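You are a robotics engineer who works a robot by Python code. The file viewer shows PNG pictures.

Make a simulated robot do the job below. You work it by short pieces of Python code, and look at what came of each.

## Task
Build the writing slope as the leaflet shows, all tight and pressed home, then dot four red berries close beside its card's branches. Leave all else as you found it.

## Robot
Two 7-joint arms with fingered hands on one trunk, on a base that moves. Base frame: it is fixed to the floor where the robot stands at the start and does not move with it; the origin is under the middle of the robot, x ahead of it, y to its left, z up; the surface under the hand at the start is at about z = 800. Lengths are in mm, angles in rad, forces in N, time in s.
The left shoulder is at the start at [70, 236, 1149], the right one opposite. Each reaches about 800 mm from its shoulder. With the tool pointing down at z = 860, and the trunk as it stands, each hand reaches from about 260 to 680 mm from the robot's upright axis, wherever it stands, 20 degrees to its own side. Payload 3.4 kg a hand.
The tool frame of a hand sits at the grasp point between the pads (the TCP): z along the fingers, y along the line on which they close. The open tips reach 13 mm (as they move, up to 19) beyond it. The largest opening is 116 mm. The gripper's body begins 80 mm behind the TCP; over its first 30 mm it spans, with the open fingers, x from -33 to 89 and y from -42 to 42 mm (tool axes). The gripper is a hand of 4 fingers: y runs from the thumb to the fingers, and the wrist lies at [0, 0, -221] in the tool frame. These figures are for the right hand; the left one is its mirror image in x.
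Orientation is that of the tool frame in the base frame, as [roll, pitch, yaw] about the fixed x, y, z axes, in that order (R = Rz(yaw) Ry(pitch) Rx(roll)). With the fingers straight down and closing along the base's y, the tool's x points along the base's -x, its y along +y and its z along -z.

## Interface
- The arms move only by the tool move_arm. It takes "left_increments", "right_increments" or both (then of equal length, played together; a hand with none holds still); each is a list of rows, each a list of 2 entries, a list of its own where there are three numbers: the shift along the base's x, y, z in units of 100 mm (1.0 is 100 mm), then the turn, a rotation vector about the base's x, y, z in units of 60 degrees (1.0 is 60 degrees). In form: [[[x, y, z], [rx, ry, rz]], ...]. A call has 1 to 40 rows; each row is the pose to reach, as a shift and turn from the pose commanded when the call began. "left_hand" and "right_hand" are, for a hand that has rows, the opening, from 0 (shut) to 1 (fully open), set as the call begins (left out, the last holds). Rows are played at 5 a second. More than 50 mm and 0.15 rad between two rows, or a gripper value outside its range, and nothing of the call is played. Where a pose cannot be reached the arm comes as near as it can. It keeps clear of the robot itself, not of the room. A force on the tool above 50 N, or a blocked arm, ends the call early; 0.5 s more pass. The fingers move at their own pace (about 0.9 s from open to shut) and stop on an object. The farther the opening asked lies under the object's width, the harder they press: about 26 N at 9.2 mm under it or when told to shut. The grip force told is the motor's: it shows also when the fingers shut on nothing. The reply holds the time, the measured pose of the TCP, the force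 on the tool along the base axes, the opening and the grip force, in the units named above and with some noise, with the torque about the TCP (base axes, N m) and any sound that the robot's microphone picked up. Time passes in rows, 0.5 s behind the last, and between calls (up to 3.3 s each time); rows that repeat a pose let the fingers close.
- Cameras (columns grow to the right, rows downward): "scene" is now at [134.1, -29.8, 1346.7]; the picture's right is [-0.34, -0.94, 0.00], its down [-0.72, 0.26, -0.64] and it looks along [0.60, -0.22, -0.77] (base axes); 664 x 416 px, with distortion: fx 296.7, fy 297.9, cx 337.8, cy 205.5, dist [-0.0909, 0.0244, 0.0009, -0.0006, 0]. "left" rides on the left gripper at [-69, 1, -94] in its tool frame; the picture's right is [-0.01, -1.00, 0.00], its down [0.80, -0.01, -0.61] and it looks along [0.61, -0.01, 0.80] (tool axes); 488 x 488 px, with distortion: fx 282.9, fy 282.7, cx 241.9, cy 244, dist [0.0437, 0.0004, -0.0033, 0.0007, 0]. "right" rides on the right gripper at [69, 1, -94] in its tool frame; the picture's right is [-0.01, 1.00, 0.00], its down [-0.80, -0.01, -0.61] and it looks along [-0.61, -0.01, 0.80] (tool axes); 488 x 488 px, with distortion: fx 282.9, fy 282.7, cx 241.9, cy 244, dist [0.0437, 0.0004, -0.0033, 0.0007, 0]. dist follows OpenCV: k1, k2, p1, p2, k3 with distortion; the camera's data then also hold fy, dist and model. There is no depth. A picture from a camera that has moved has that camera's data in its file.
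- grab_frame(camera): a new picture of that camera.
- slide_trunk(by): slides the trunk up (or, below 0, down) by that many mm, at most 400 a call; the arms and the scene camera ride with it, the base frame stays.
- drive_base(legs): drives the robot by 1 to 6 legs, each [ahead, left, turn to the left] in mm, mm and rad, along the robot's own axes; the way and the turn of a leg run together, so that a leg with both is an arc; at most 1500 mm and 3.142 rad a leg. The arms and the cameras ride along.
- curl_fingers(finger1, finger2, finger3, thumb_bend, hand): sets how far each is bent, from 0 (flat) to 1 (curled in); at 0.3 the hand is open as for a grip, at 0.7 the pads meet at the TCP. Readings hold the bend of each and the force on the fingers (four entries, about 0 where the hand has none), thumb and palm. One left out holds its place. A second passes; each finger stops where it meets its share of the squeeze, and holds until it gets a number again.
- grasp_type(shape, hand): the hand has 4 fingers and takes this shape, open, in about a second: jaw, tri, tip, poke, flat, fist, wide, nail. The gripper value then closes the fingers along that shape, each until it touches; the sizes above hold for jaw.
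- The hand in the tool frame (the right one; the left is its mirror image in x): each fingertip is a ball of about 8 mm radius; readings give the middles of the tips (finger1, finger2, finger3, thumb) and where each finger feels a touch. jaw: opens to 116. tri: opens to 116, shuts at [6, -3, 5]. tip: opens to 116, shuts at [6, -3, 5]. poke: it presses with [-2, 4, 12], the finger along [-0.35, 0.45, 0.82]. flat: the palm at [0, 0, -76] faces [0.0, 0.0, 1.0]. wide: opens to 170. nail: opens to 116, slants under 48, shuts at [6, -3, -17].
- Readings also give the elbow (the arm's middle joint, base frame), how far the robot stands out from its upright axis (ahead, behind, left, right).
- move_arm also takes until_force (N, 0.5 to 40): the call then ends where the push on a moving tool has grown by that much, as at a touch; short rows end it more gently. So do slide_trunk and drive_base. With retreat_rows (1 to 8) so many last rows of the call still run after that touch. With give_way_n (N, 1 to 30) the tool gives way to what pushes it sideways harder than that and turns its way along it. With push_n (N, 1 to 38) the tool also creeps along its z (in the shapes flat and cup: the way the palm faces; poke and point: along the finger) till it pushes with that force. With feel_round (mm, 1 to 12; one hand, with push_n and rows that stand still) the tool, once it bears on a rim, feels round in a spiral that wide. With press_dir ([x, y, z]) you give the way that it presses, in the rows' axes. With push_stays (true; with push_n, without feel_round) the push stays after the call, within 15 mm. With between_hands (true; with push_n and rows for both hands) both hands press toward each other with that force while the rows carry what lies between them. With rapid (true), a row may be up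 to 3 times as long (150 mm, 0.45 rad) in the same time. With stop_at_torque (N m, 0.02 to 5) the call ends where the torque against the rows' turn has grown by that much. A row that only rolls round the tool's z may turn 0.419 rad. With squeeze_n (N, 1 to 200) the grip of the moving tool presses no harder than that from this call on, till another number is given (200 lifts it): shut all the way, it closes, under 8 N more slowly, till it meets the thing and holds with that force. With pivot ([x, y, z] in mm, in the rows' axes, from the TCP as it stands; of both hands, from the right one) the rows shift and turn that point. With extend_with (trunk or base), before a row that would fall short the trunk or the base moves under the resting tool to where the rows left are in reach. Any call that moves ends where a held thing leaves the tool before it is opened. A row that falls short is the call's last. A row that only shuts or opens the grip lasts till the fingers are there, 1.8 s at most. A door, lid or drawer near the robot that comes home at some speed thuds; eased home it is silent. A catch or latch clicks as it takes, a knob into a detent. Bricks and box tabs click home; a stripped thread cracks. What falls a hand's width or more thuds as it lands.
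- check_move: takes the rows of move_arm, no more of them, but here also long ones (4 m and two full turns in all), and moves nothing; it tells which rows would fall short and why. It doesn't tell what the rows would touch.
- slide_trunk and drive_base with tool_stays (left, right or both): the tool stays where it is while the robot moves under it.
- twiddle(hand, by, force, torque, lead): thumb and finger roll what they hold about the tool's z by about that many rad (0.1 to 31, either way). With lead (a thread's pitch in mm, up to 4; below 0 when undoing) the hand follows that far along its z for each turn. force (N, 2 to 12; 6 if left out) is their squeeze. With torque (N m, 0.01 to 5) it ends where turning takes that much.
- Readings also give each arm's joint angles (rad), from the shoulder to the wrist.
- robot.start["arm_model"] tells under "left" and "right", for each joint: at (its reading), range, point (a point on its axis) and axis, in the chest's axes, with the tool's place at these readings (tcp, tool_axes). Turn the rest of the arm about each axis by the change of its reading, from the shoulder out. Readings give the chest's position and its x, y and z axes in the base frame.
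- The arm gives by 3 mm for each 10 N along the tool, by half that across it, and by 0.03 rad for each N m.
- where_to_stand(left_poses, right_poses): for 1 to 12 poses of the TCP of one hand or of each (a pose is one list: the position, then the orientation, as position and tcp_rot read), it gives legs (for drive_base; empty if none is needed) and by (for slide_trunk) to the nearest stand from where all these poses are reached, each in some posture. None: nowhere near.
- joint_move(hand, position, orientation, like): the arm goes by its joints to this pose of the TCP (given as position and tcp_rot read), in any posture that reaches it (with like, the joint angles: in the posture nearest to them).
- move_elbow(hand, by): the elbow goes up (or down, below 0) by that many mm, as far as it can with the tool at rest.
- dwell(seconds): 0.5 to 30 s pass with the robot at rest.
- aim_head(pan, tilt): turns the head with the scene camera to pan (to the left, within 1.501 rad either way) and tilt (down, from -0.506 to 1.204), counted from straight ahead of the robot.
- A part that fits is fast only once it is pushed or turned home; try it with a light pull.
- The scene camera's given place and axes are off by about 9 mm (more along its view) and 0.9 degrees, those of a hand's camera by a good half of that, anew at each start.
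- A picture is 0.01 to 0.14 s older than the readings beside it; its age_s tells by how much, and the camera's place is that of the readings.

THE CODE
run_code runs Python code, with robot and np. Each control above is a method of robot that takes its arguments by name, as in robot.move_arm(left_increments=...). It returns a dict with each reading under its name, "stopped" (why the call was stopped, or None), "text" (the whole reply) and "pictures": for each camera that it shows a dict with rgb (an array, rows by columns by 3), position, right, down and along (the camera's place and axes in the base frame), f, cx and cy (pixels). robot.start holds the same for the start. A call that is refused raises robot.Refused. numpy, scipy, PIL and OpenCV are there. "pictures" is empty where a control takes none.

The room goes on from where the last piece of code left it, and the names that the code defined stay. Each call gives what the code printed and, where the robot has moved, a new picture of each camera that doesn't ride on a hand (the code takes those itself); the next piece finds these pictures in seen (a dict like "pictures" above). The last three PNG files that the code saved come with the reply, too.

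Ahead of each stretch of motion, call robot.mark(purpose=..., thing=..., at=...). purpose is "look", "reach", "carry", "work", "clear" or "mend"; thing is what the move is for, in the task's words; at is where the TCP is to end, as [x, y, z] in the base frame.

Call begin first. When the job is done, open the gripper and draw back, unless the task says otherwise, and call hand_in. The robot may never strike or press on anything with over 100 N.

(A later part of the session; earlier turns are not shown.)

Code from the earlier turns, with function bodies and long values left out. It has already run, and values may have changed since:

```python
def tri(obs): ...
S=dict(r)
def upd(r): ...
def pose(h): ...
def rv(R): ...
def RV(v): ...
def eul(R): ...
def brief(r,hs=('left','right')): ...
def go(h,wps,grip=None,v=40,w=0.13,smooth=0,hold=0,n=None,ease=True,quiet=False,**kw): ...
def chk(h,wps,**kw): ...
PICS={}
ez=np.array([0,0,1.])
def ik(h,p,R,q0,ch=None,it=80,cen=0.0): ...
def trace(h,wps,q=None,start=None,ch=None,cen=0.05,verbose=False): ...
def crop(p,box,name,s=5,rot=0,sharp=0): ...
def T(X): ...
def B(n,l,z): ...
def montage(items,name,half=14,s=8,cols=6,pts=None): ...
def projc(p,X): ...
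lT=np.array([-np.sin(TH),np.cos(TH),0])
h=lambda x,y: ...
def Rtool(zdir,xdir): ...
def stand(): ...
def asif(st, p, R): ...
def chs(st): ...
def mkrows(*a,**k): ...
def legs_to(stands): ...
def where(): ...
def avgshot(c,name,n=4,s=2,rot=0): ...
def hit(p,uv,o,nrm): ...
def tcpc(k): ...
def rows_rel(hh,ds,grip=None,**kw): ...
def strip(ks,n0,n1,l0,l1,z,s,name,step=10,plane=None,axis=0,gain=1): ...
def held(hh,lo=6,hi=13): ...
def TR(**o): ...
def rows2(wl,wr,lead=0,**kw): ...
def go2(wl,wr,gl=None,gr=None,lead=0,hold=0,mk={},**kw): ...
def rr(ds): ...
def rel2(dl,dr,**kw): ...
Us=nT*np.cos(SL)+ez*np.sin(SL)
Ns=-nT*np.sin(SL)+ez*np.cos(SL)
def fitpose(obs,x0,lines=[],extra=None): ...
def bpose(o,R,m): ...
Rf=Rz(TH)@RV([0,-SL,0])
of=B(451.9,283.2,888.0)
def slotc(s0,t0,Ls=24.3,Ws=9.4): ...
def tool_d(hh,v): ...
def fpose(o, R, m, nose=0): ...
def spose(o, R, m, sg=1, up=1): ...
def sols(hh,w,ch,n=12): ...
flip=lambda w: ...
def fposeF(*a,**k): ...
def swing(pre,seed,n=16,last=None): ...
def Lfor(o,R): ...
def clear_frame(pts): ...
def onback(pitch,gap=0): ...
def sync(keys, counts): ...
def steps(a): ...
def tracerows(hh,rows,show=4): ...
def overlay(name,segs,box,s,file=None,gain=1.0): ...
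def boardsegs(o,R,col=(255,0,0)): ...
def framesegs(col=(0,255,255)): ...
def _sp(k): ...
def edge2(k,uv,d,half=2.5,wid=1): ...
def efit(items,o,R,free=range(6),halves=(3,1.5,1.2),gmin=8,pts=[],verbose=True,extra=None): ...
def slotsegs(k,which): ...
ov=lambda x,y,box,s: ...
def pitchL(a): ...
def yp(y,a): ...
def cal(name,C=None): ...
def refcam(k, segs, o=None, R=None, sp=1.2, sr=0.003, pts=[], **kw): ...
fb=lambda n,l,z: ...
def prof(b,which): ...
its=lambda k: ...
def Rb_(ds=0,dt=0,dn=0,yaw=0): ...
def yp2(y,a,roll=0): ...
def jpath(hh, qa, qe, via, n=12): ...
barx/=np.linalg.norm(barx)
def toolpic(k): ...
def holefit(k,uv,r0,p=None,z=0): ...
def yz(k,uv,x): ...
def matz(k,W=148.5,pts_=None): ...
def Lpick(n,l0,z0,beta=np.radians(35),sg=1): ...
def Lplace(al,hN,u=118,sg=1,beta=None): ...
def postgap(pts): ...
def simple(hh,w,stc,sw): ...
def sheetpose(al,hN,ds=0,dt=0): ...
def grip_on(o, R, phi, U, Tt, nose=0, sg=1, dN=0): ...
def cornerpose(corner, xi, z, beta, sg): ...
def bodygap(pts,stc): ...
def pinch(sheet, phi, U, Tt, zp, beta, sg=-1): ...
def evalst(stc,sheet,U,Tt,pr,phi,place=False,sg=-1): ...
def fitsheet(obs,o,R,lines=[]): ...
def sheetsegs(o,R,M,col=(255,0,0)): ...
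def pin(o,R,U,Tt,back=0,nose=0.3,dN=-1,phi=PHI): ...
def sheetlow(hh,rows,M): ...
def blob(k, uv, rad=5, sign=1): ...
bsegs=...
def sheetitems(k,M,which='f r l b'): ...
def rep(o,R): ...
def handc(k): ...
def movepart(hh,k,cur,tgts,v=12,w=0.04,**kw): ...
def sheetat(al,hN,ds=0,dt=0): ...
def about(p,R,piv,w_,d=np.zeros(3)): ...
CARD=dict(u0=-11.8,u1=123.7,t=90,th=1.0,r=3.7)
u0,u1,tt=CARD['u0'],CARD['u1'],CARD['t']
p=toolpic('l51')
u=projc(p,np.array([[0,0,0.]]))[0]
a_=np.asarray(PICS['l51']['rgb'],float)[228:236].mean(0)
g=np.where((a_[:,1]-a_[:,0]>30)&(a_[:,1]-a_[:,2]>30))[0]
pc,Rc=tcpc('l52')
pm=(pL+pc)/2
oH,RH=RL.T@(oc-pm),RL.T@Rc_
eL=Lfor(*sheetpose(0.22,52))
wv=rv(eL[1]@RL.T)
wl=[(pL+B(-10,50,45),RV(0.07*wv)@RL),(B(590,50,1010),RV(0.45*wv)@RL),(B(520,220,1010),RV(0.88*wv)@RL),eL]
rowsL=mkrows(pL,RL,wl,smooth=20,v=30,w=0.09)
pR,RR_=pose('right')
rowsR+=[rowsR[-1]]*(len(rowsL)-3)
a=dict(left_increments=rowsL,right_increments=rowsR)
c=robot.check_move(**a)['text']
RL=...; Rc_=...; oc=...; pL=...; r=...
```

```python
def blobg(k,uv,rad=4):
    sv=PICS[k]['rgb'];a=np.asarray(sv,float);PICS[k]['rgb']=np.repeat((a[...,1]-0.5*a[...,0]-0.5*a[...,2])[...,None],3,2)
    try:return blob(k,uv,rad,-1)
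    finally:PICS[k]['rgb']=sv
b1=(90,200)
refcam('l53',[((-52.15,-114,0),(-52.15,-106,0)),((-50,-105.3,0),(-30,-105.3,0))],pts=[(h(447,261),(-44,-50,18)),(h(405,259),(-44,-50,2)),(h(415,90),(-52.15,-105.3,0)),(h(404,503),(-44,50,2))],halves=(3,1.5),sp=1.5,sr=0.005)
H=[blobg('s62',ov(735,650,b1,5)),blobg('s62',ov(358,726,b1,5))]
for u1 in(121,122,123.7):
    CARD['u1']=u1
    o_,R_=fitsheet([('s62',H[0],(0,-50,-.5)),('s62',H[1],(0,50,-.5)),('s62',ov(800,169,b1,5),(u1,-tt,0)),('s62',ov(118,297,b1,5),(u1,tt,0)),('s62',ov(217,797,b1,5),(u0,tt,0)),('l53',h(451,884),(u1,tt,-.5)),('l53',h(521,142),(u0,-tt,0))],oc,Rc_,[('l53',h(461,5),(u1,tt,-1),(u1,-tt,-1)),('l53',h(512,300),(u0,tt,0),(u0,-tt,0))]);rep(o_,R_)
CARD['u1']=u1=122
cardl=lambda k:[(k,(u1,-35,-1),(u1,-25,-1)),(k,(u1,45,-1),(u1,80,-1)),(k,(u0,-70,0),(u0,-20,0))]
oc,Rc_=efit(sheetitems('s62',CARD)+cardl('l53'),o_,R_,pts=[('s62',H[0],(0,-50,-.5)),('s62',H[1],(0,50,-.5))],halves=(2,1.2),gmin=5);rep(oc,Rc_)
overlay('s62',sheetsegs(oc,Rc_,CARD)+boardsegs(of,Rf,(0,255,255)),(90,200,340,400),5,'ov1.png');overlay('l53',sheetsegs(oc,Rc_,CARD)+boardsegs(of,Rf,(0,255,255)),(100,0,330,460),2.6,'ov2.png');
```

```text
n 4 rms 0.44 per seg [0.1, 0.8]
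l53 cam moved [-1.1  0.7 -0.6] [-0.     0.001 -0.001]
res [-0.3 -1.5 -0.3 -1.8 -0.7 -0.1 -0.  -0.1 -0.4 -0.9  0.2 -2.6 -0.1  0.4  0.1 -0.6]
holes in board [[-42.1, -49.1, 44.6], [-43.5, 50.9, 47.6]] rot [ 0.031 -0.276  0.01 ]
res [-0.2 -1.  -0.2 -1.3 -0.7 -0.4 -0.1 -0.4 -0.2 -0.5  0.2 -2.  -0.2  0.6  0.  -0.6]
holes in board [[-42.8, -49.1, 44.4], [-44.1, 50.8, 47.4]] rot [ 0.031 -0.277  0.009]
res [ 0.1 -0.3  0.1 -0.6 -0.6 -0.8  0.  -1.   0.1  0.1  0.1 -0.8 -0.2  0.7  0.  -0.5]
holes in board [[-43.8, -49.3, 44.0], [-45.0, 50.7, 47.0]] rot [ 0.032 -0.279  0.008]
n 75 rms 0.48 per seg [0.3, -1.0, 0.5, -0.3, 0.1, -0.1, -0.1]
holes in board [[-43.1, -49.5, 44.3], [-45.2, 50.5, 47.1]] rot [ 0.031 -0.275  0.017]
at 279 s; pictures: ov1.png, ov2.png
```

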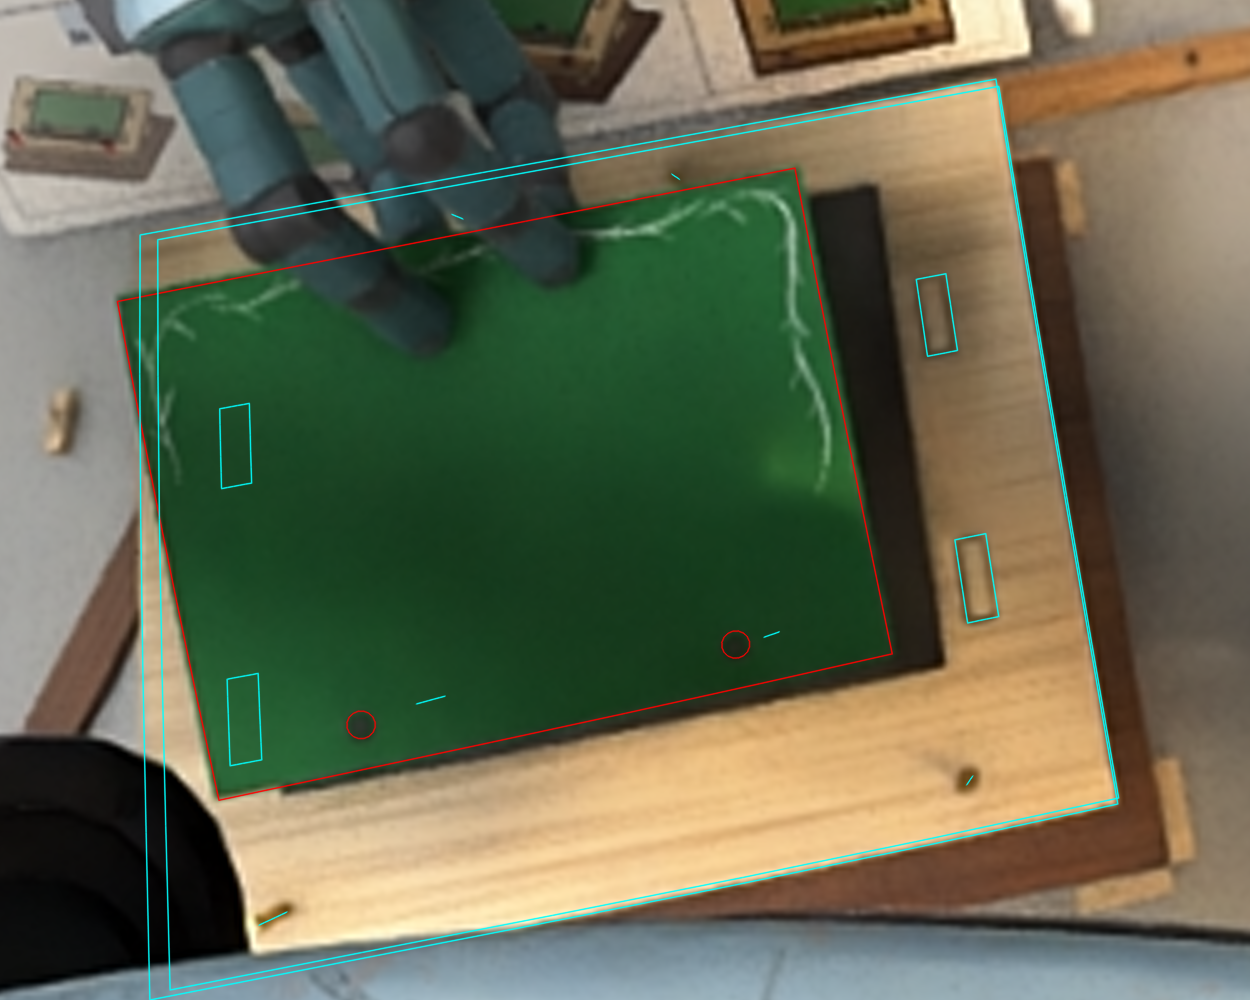

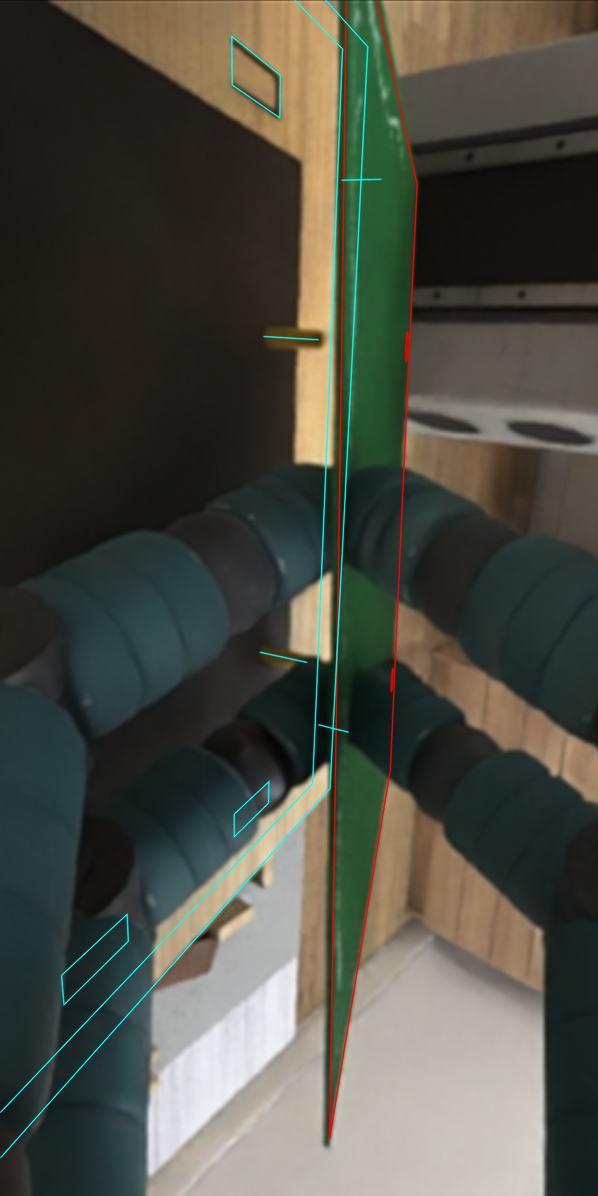

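```python
CARD['u1']=u1=124.2
oc,Rc_=efit(sheetitems('s62',CARD,'r l b')+cardl('l53'),o_,R_,pts=[('s62',H[0],(0,-50,-.5)),('s62',H[1],(0,50,-.5)),('l53',h(451,884),(u1,tt,-.5))],halves=(2,1.2),gmin=5);rep(oc,Rc_)
r=movepart('left','l53',(oc,Rc_),[sheetat(0.31,23)],v=10)
avgshot('scene','s63',n=8);avgshot('left','l54')
oc,Rc_=sheetat(0.32,22)
refcam('s63',bsegs[:3],pts=[(h(554,526),(40,-110,0)),(h(570,632),(-40,-110,0))],halves=(2.5,1.2))
overlay('s63',sheetsegs(oc,Rc_,CARD)+boardsegs(of,Rf,(0,255,255)),(150,305,270,365),10,'ov1.png',1.6);
```

```text
n 63 rms 0.4 per seg [-0.8, 0.5, 0.1, 0.1, -0.1, -0.0]
holes in board [[-44.6, -48.7, 43.7], [-45.4, 51.2, 47.1]] rot [ 0.035 -0.277  0.003]
left p [421.6, 382.4, 960.7] rot [-2.229, 0.2, 2.063] F [0.5, 0.4, -0.8] M [-0.01, 0.0, -0.01] open 0.0 grip 25.8 
   ff [25.0, 23.4, 22.9, 0.1, 25.4, 0.0] q [1.22, 1.417, -1.361, 2.065, -0.778, 1.677, -2.025] elb [314.6, 663.1, 1128.4]
  > left_touch: [[-19.1, 2.2, 2.9], [18.2, 2.0, 3.6], [19.6, -0.1, 4.0], [-17.8, 1.9, 4.3]]
  > left joints allow a turn about the tool's z of: [0.873, -5.061]
n 29 rms 0.17 per seg [-0.1, -0.0, -0.1]
s63 cam moved [-0.2  0.  -0.4] [-0.001  0.001  0.003]
at 280 s; pictures: scene, s63.png, l54.png, ov1.png
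```

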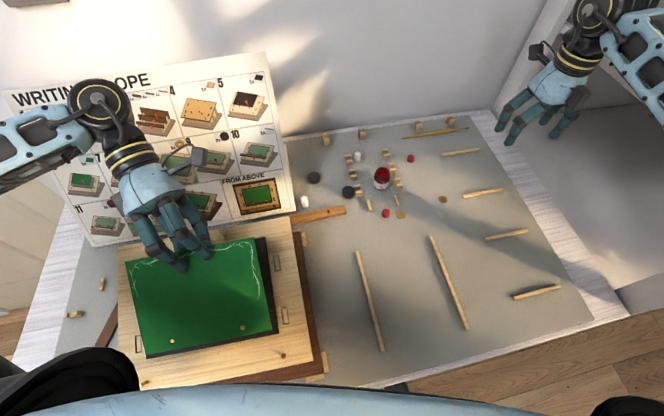

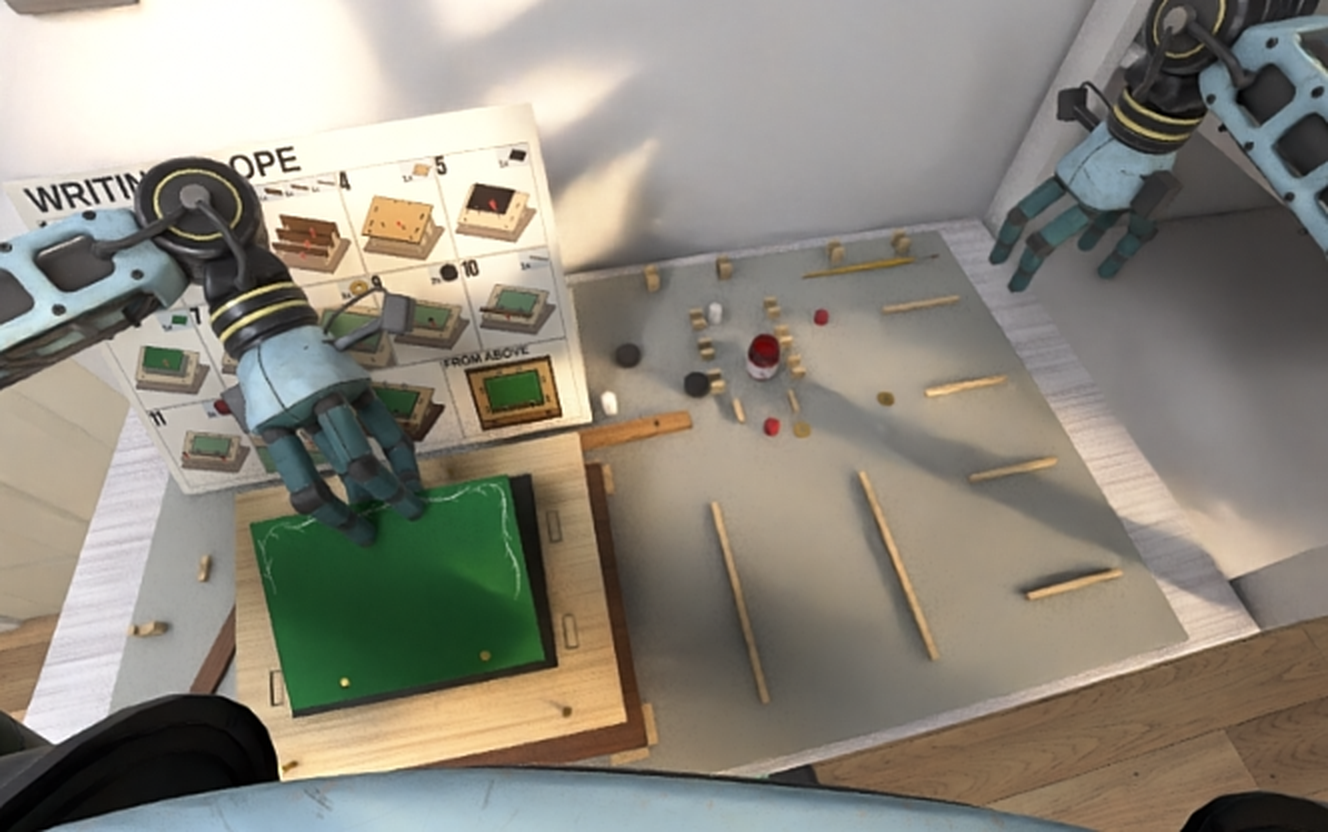

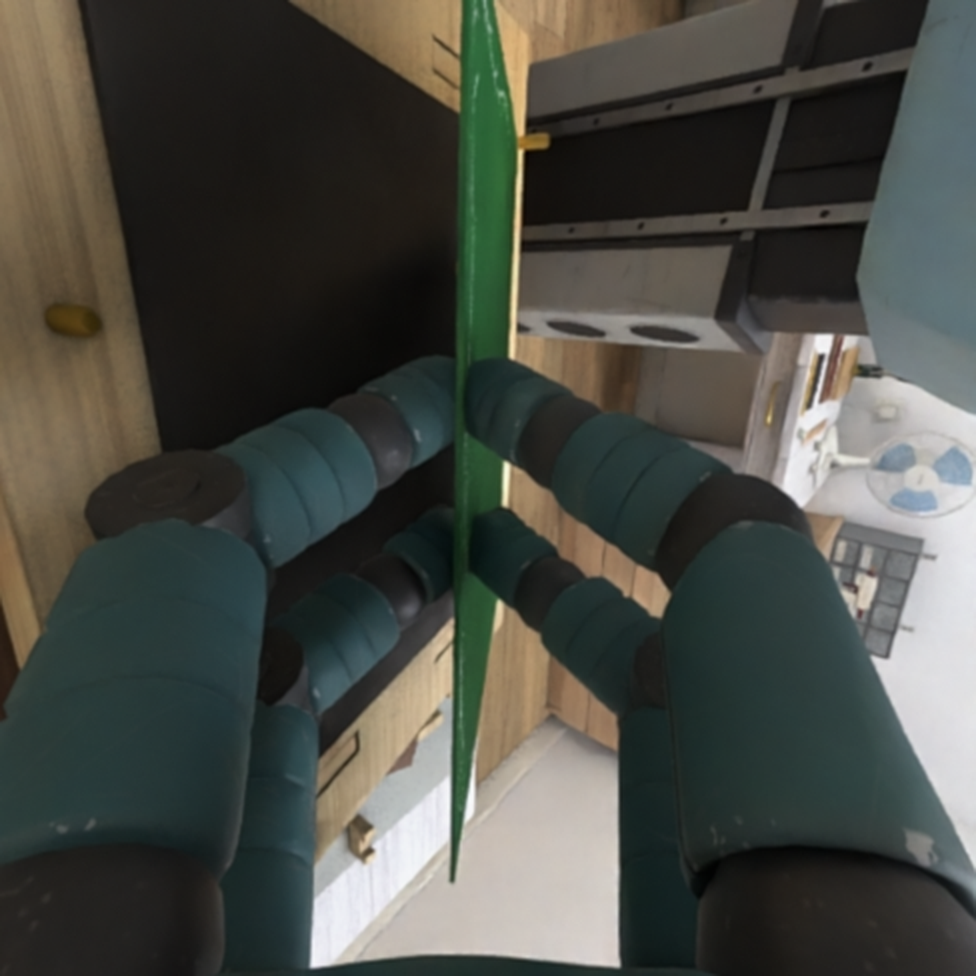

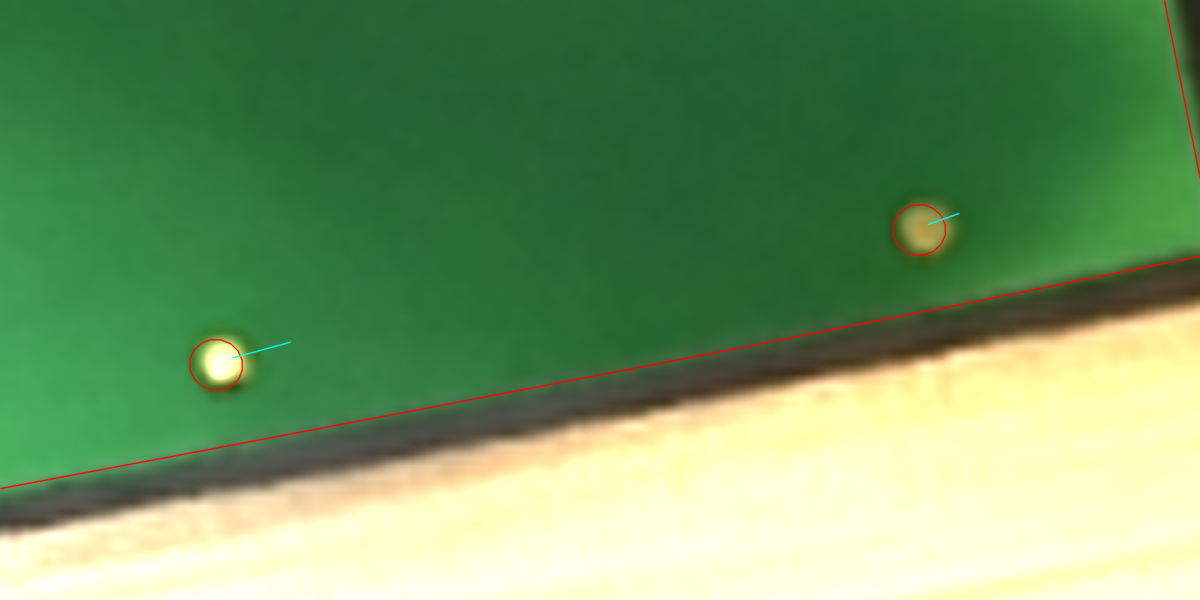

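```python
refcam('l54',[((-45,-105.3,0),(-30,-105.3,0))],pts=[(h(549,141),(-94.5,-100,14)),(h(62,316),(98,-35,0)),(h(432,68),(-27.85,-105.3,0)),(h(358,733),(27.85,105.3,0))][:3],halves=(3,1.5),sp=1.5,sr=0.005)
b1=(150,305);H=[ov(925,229,b1,10),ov(223,364,b1,10)]
oc,Rc_=efit(sheetitems('s63',CARD,'r l b')+cardl('l54'),oc,Rc_,pts=[('s63',H[0],(0,-50,-.5)),('s63',H[1],(0,50,-.5)),('l54',h(452,884),(u1,tt,-.5))],halves=(2.5,1.2),gmin=5);rep(oc,Rc_)
hm=Rf.T@(oc-of);ds,dt=-44-hm[0],-hm[1];print(ds,dt,hm[2])
if abs(ds)<1.6 and abs(dt)<1.6:
    D=hm[2]-8.5
    r=rows_rel('left',[tuple(T(0.7*ds*Us+0.7*dt*lT-f*D*Ns)) for f in(0.08,0.22,0.38,0.58,0.8,1)])
    avgshot('scene','s64',n=6);avgshot('left','l55')
```

```text
n 3 rms 1.07 per seg [-0.0]
l54 cam moved [-0.2  0.1  0.2] [-0.001 -0.001  0.004]
n 63 rms 0.37 per seg [-0.5, 0.4, 0.2, 0.1, -0.1, -0.0]
holes in board [[-44.6, -49.8, 21.3], [-44.1, 50.2, 21.6]] rot [ 0.002 -0.318 -0.006]
0.6615764433138338 -0.195065823830181 22.377342699824343
left p [425.9, 384.8, 949.9] rot [-2.231, 0.2, 2.063] F [0.7, 0.1, -0.5] M [-0.01, 0.01, -0.02] open 0.0 grip 25.7 
   ff [24.6, 23.4, 22.9, 0.0, 25.2, 0.0] q [1.199, 1.403, -1.374, 2.04, -0.803, 1.667, -2.053] elb [315.8, 661.7, 1123.9]
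  > left_touch: [[-19.2, 2.6, 3.7], [18.2, 2.0, 2.5], [18.4, 0.3, 3.9], [-18.4, 0.8, 4.0]]
  > left joints allow a turn about the tool's z of: [0.873, -5.061]
   T [501.3 279.6 949.9] F(T) [ 0.7 -0.1 -0.5] M(T) [-0.01  0.01 -0.02]
at 282 s; pictures: scene, s64.png, l55.png
```

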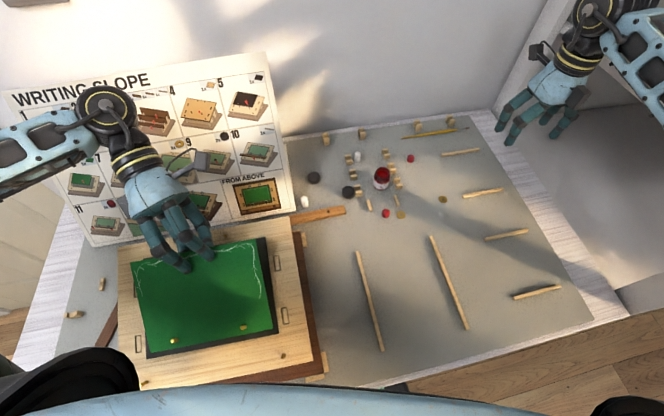

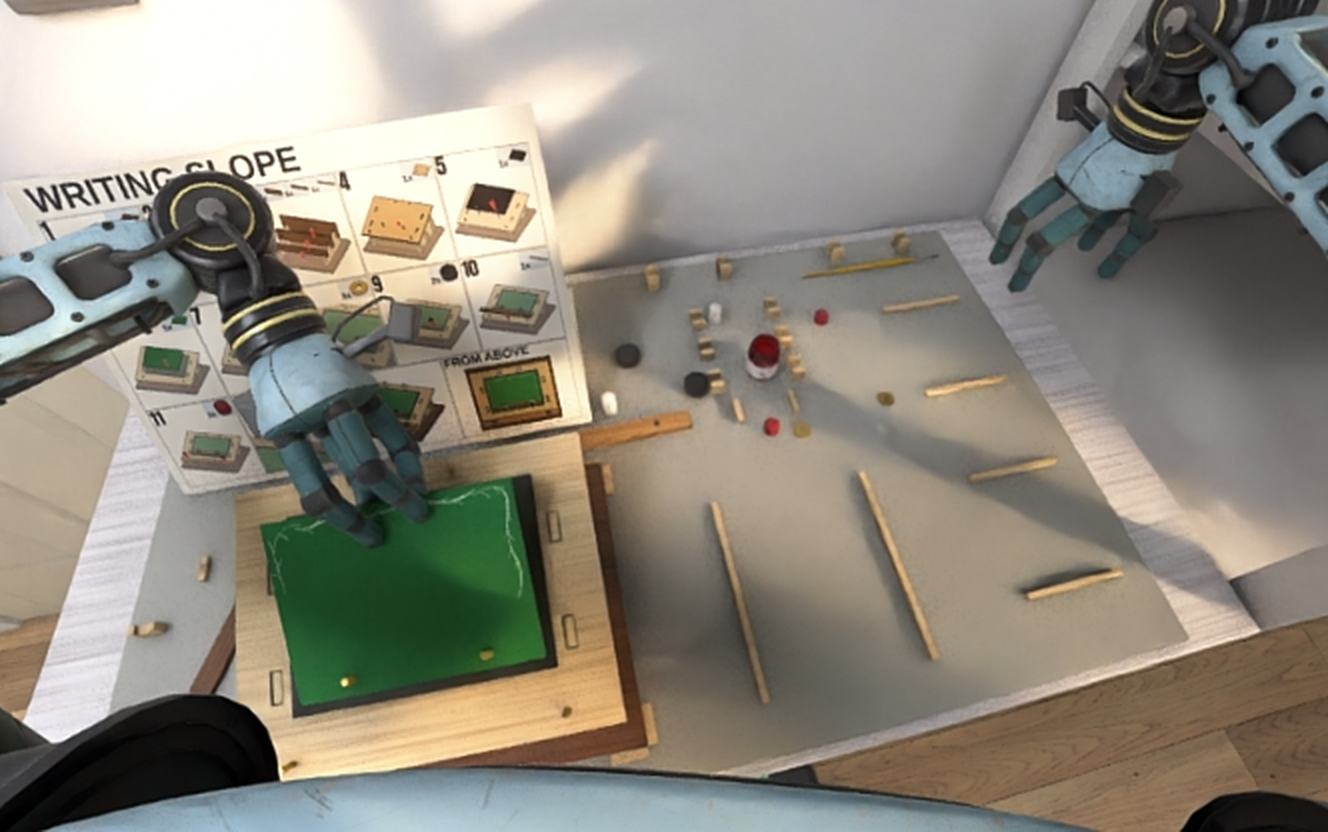

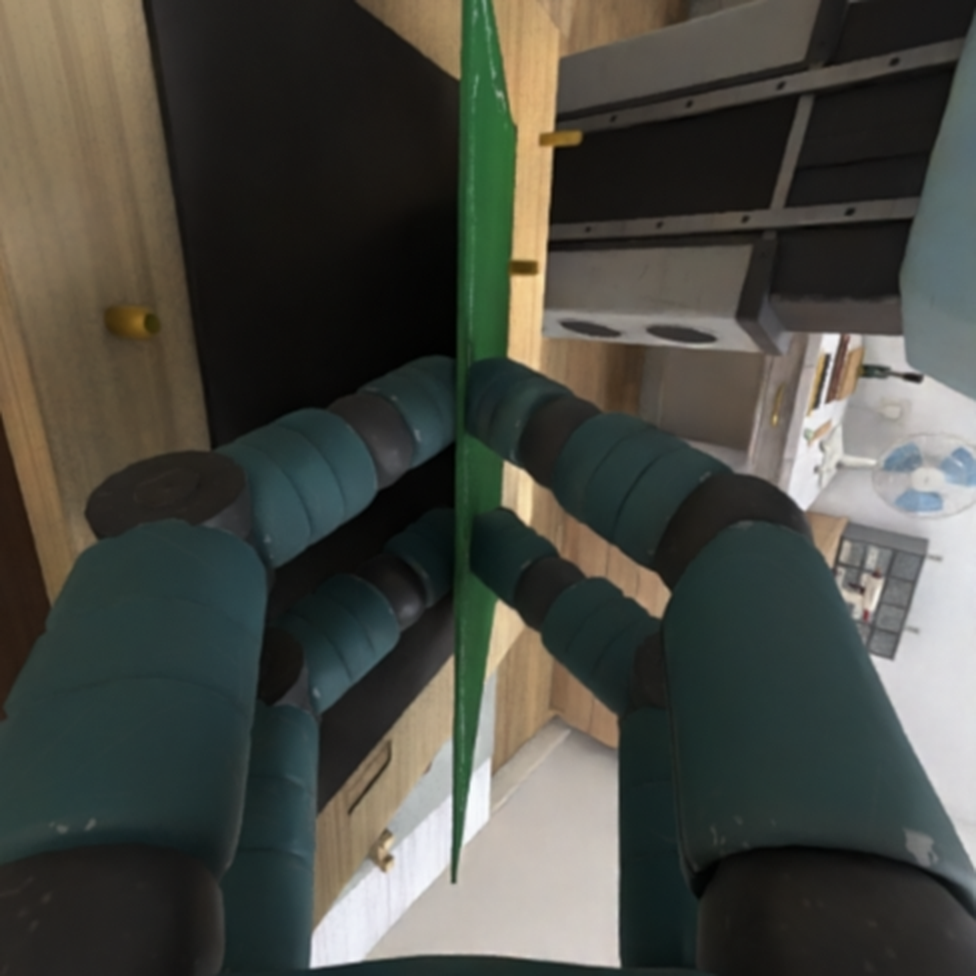

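```python
pL,RL=pose('left');zf=RL[:,2];side=np.cross(Ns,zf);side/=np.linalg.norm(side);piv=pL+5*zf
rel1=about(pL,RL,piv,side*0.17,-Ns*6+Us*4);rel2_=about(pL,RL,piv,side*0.2,-Ns*7+Us*32);rel3=about(pL,RL,piv,side*0.3,Ns*35+Us*30)
stD=(85,140,0.22,0);Rbar=Rtool(-ez,-barx)
e=asif(stD,B(330,460,985),Rbar);print(T(e[0]).round(),T(e[1][:,0]).round(2))
rest=mkrows(*rel2_,[rel3,e],v=30,w=0.13,smooth=10)
rowsL=[[[0,0,0],[0,0,0]]]*2+mkrows(pL,RL,[rel1,rel2_],v=9,w=0.07,ease=False)+[[list((rel2_[0]-pL)/100+np.array(a_)),list(rv(RV(np.array(b_)*np.pi/3)@rel2_[1]@RL.T)/(np.pi/3))] for a_,b_ in rest]
a=dict(left_increments=rowsL);steps(a);c=robot.check_move(**a)['text'];print(c.split('\n')[0])
robot.mark(purpose="clear",thing="card",at=[float(x) for x in e[0]])
if 'every row' in c:
    r=upd(robot.move_arm(**a,left_hand=0.13));brief(r,('left',));where()
    avgshot('scene','s65',n=6);avgshot('left','l56')
```

```text
[550. 297. 985.] [-0.61  0.79  0.  ]
left_increments 17 max step 26.0 0.119
every row is in reach
left p [467.6, 413.4, 985.5] rot [-3.137, -0.004, 2.457] F [0.7, -0.2, -0.1] M [0.03, 0.02, -0.01] open 16.9 grip 0.1 
   ff [0.1, 0.0, 0.0, 0.0, 0.0, 0.0] q [1.422, 1.435, -1.162, 2.47, -1.375, 1.749, -1.136] elb [310.9, 669.3, 1149.0]
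  > left joints allow a turn about the tool's z of: [1.745, -4.014]
stand [179.  139.2] -0.294 chest z 1146.1
left T [548.3 298.1 985.5] elbow [ 453.  583. 1149.]
right T [ 633.5 -330.3  949.6] elbow [ 329. -331. 1112.]
at 286 s; pictures: scene, s65.png, l56.png
```

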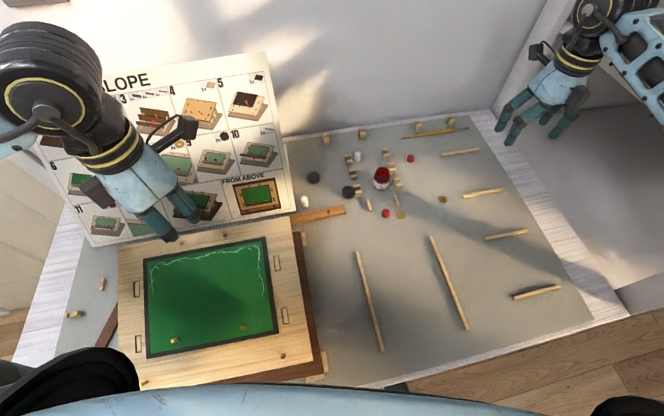

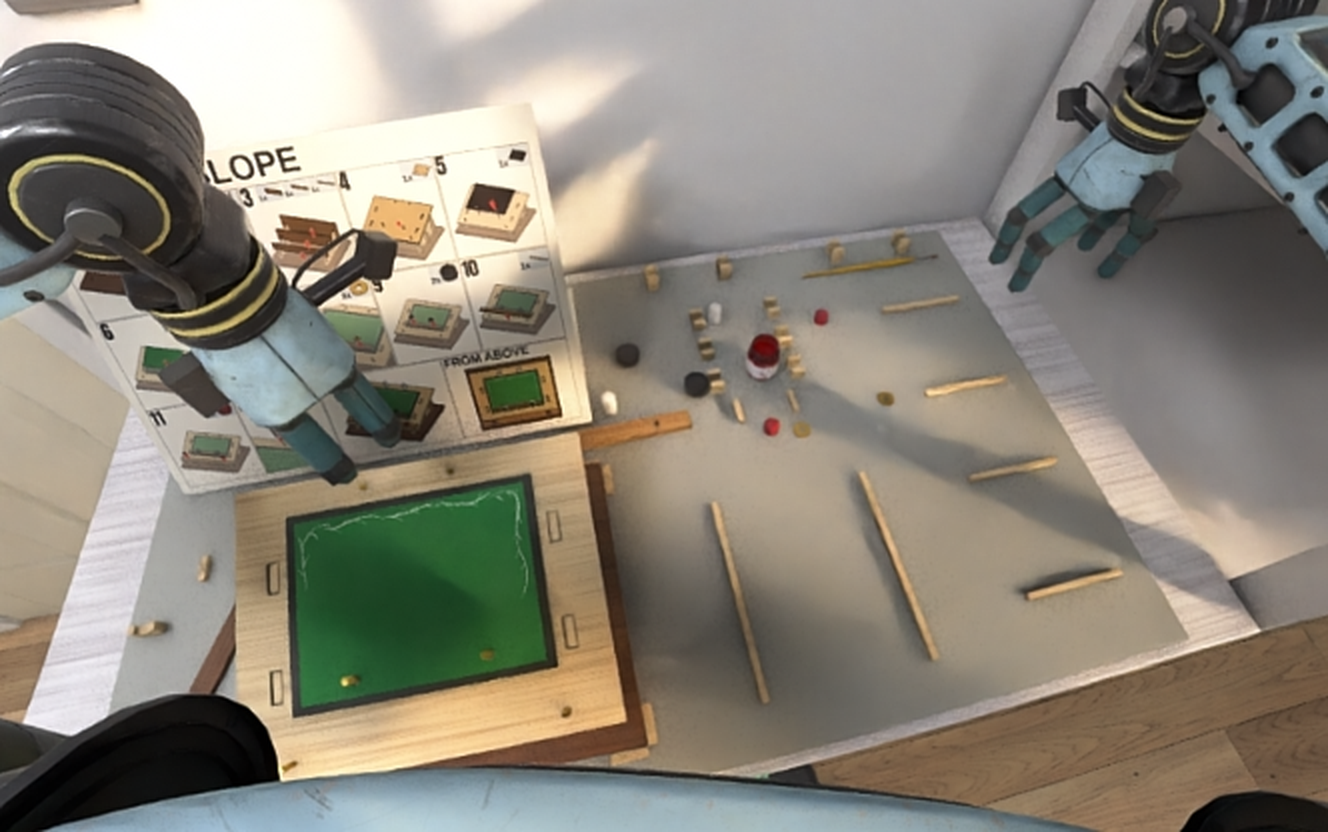

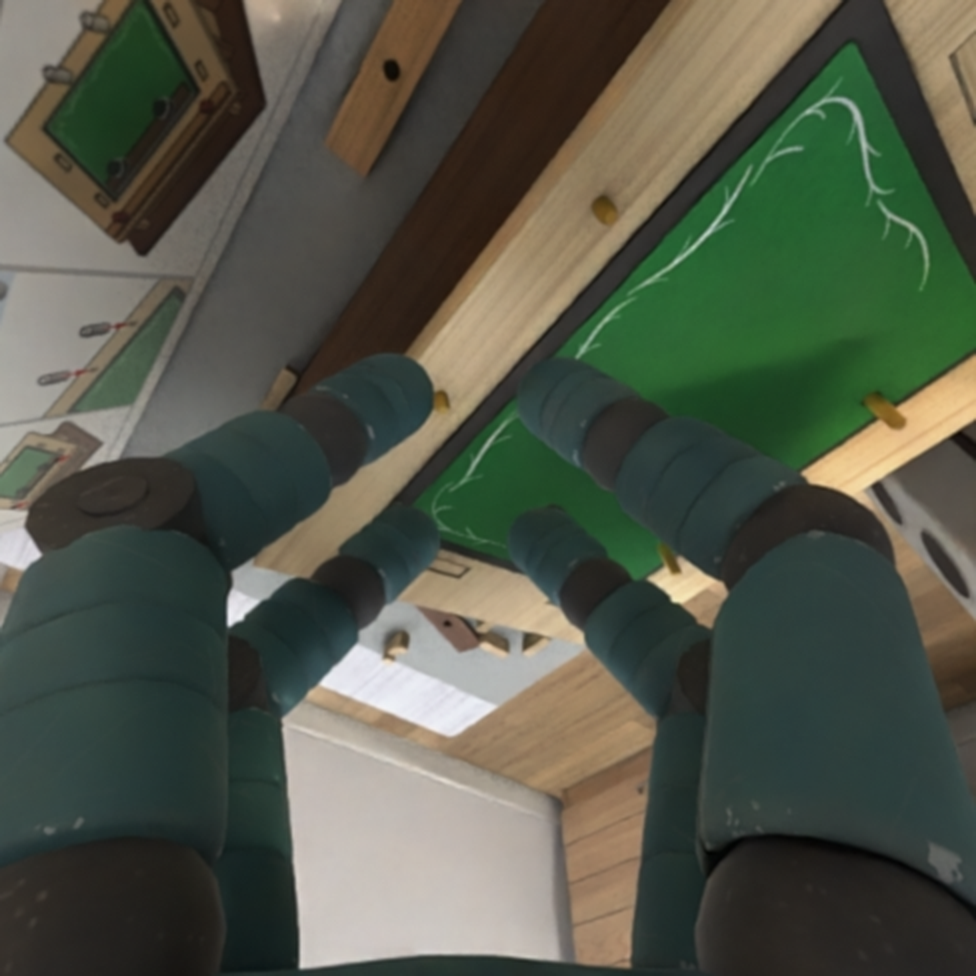

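```python
import inspect
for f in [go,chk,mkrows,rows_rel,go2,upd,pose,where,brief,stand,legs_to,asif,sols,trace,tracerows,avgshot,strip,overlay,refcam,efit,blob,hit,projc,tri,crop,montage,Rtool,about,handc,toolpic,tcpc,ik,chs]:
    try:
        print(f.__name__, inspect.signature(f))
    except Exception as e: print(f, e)
print(brief() if True else '')
```

```text
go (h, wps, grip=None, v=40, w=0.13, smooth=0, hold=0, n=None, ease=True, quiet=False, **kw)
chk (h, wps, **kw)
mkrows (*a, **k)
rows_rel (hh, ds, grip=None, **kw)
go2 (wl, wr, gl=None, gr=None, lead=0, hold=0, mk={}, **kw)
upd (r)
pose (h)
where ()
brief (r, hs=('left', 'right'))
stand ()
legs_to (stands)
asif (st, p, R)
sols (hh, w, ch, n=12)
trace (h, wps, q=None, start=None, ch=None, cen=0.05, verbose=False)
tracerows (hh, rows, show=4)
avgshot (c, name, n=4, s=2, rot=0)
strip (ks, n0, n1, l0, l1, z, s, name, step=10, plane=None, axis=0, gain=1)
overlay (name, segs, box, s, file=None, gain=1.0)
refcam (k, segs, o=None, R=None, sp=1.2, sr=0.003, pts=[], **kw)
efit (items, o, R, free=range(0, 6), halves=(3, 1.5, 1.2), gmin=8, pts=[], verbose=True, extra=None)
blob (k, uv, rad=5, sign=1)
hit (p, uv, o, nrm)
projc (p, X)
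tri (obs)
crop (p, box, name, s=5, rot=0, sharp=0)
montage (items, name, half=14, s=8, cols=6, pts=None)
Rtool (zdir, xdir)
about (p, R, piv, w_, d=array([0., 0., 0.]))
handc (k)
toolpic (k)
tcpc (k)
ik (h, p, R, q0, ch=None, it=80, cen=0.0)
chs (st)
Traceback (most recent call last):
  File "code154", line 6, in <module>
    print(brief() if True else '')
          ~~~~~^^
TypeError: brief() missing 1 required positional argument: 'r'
at 286 s; pictures: none, as the robot has not moved
```

```python
print(where())
print(stand())
for hh in ('left','right'):
    p,R=pose(hh); print(hh,T(p).round(1),eul(R) if True else '')
k=avgshot('scene','s66',n=4)
print(S.keys())
print(Rbar.round(3), barx, stD)
```

```text
stand [179.  139.2] -0.294 chest z 1146.1
left T [548.3 298.1 985.5] elbow [ 453.  583. 1149.]
right T [ 633.5 -330.3  949.6] elbow [ 329. -331. 1112.]
None
(array([143.2, 175.8,   0. ]), -0.068)
left [548.3 298.1 985.5] [-3.137 -0.004  2.457]
right [ 633.5 -330.3  949.6] [-3.141  0.     0.229]
dict_keys(['stopped', 'text', 'time', 'left_position', 'left_tcp_rot', 'left_wrist_force', 'left_moment', 'left_opening', 'left_grip_force', 'left_shape', 'left_bend', 'left_finger forces', 'left_fingertips', 'left_joint angles', 'left_elbow', 'right_position', 'right_tcp_rot', 'right_wrist_force', 'right_moment', 'right_opening', 'right_grip_force', 'right_shape', 'right_bend', 'right_finger forces', 'right_fingertips', 'right_joint angles', 'right_elbow', 'trunk travel left (down, up)', 'robot x, y, heading', 'stands out', 'chest position', 'chest axes', 'head pan, tilt', 'pictures', "left joints allow a turn about the tool's z of", "right joints allow a turn about the tool's z of", 'left_mean force', 'right_mean force', 'right_touch', 'stopped in row 7 (right hand)', 'the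 right tool went since the first touch', 'stopped in row 10 (right hand)', 'stopped in row 14 (right hand)', 'stopped in row 11 (right hand)', 'stopped in row 6 (right hand)', 'stopped in row 15 (right hand)', 'stopped in row 19 (right hand)', 'left_touch', 'stopped in row 23 (left hand)', 'stopped in row 5 (right hand)'])
[[-0.985  0.174 -0.   ]
 [ 0.174  0.985 -0.   ]
 [ 0.    -0.    -1.   ]] [ 0.985 -0.174  0.   ] (85, 140, 0.22, 0)
at 286 s; pictures: s66.png
```

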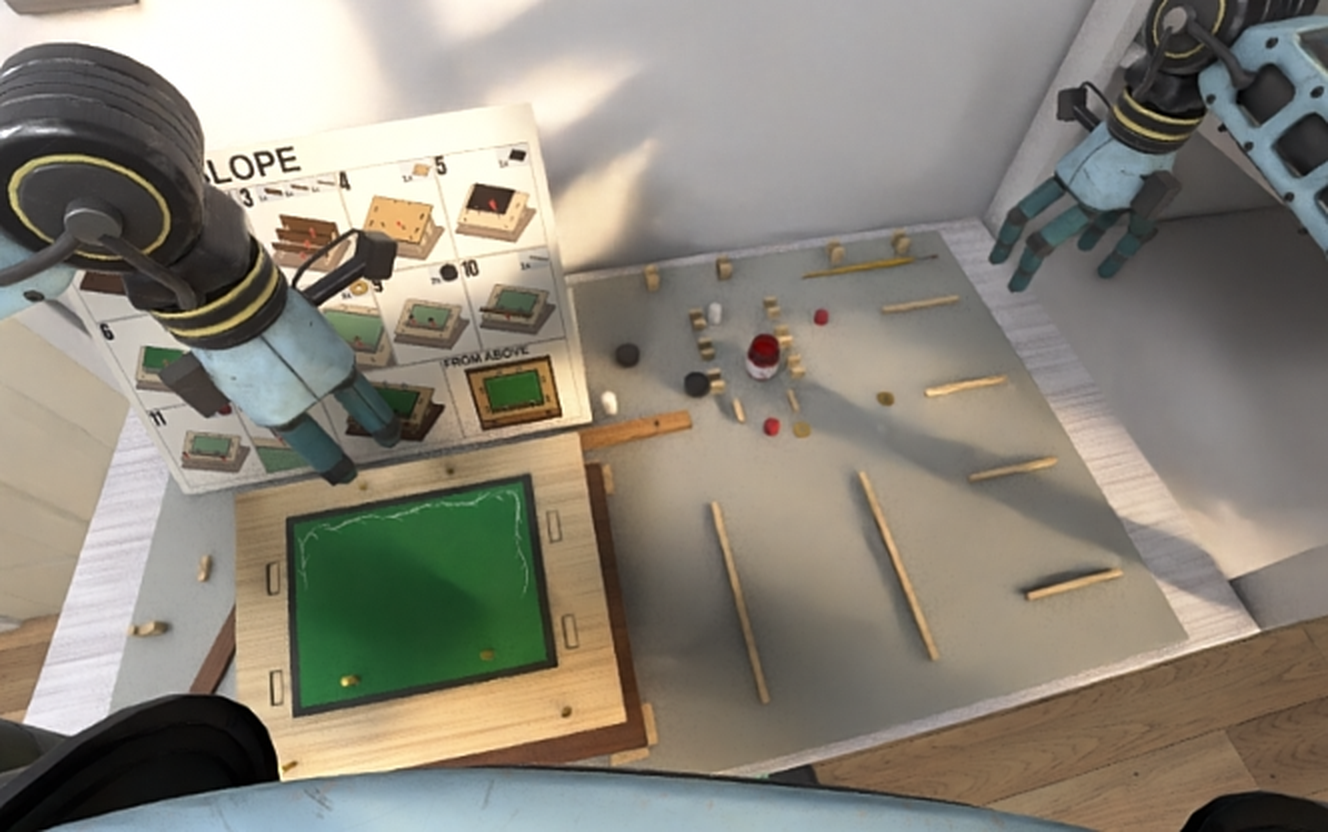

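```python
robot.mark(purpose="reach",thing="clamp bar",at=[float(v) for v in B(452,494,815)])
legs=legs_to([stD]); print(legs)
r=upd(robot.drive_base(legs=legs))
print(r['stopped']); where()
k=avgshot('left','l57',n=3)
k=avgshot('scene','s67',n=4)
```

```text
[[-94.95757779334872, -2.747180659984458, 0.514]]
None
stand [ 80.2 140.7] 0.229 chest z 1145.8
left T [326.1 461.7 984.1] elbow [ 104.  658. 1148.]
right T [713.7 -39.4 951.4] elbow [ 455. -189. 1113.]
at 288 s; pictures: scene, l57.png, s67.png
```

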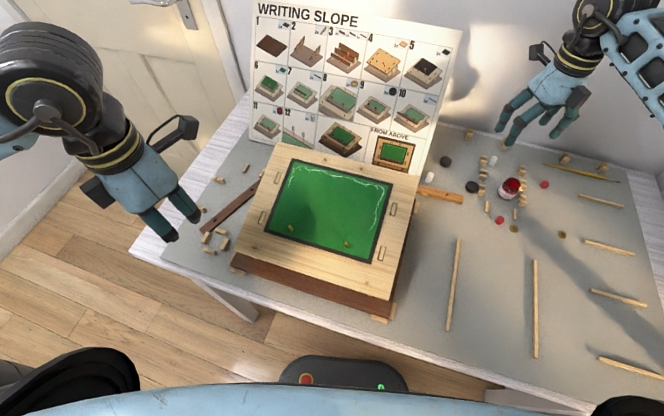

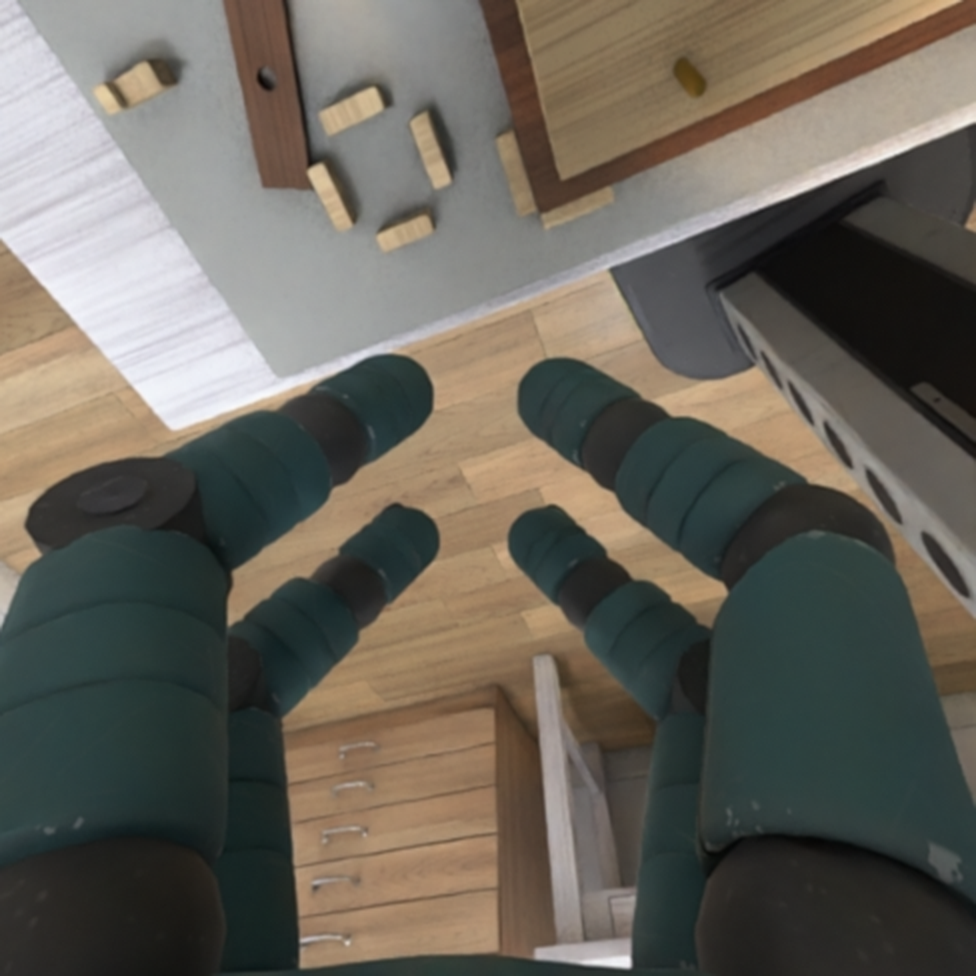

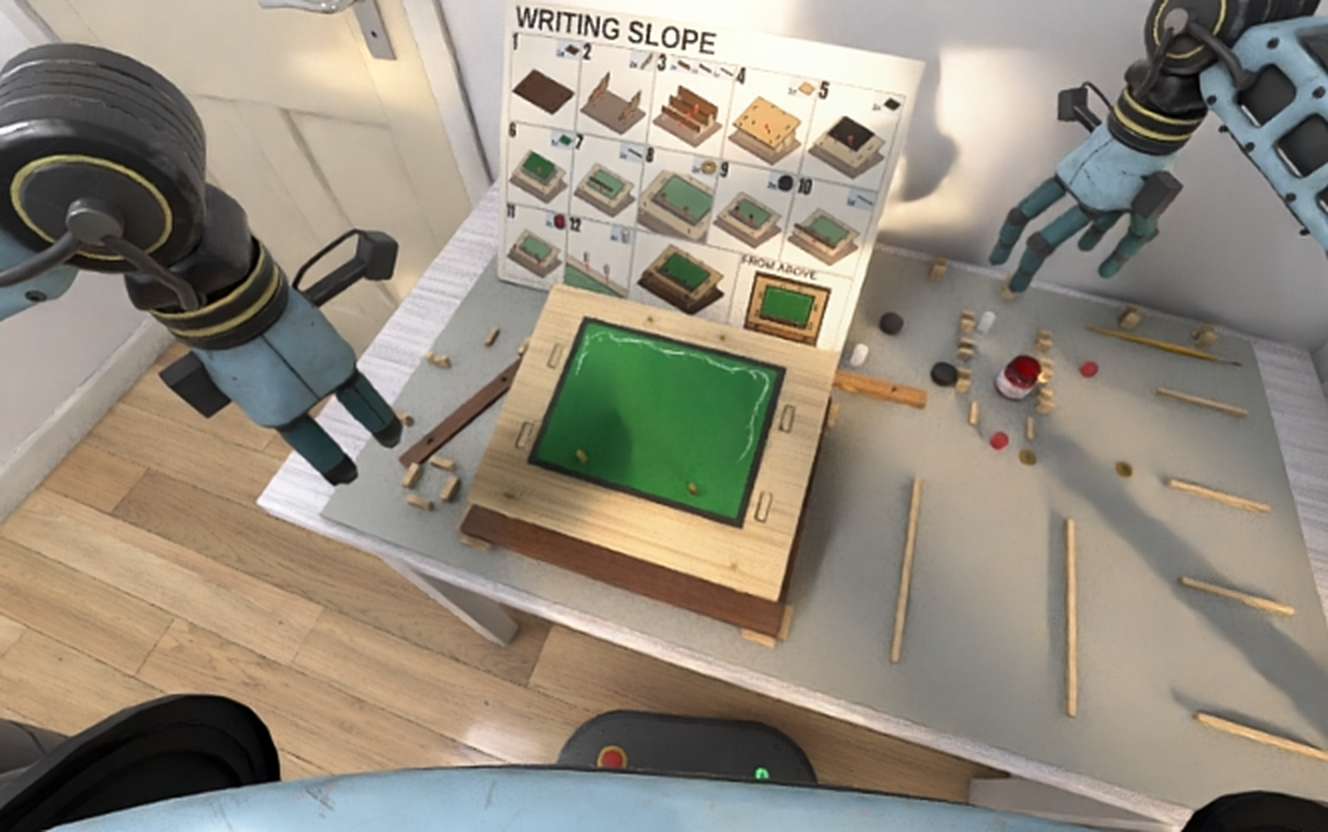

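```python
crop('l57',(90,0,190,130),'c1.png',s=8)
crop('s67',(190,160,280,260),'c2.png',s=10)
for uv in [(133,38.5),(131.5,93),(155,94)]:
    print(uv,[T(hit('l57',uv,B(0,0,z),ez)).round(1) for z in (813,817)])
```

```text
Traceback (most recent call last):
  File "code157", line 1, in <module>
    crop('l57',(90,0,190,130),'c1.png',s=8)
    ~~~~^^^^^^^^^^^^^^^^^^^^^^^^^^^^^^^^^^^
  File "code10", line 4, in crop
    a=p['rgb'].astype('float32')
      ~^^^^^^^
TypeError: string indices must be integers, not 'str'
at 288 s; pictures: none, as the robot has not moved
```

```python
crop(cal('l57'),(90,0,190,130),'c1.png',s=8)
crop(cal('s67'),(190,160,280,260),'c2.png',s=10)
for uv in [(133,38.5),(131.5,93),(155,94)]:
    print(uv,[T(hit(cal('l57'),uv,B(0,0,z),ez)).round(1) for z in (813,817)])
```

```text
(133, 38.5) [array([406.7, 513.5, 813. ]), array([406.5, 512.3, 817. ])]
(131.5, 93) [array([377.9, 535.6, 813. ]), array([378.2, 534.1, 817. ])]
(155, 94) [array([370.7, 518.2, 813. ]), array([371. , 516.9, 817. ])]
at 288 s; pictures: c1.png, c2.png
```

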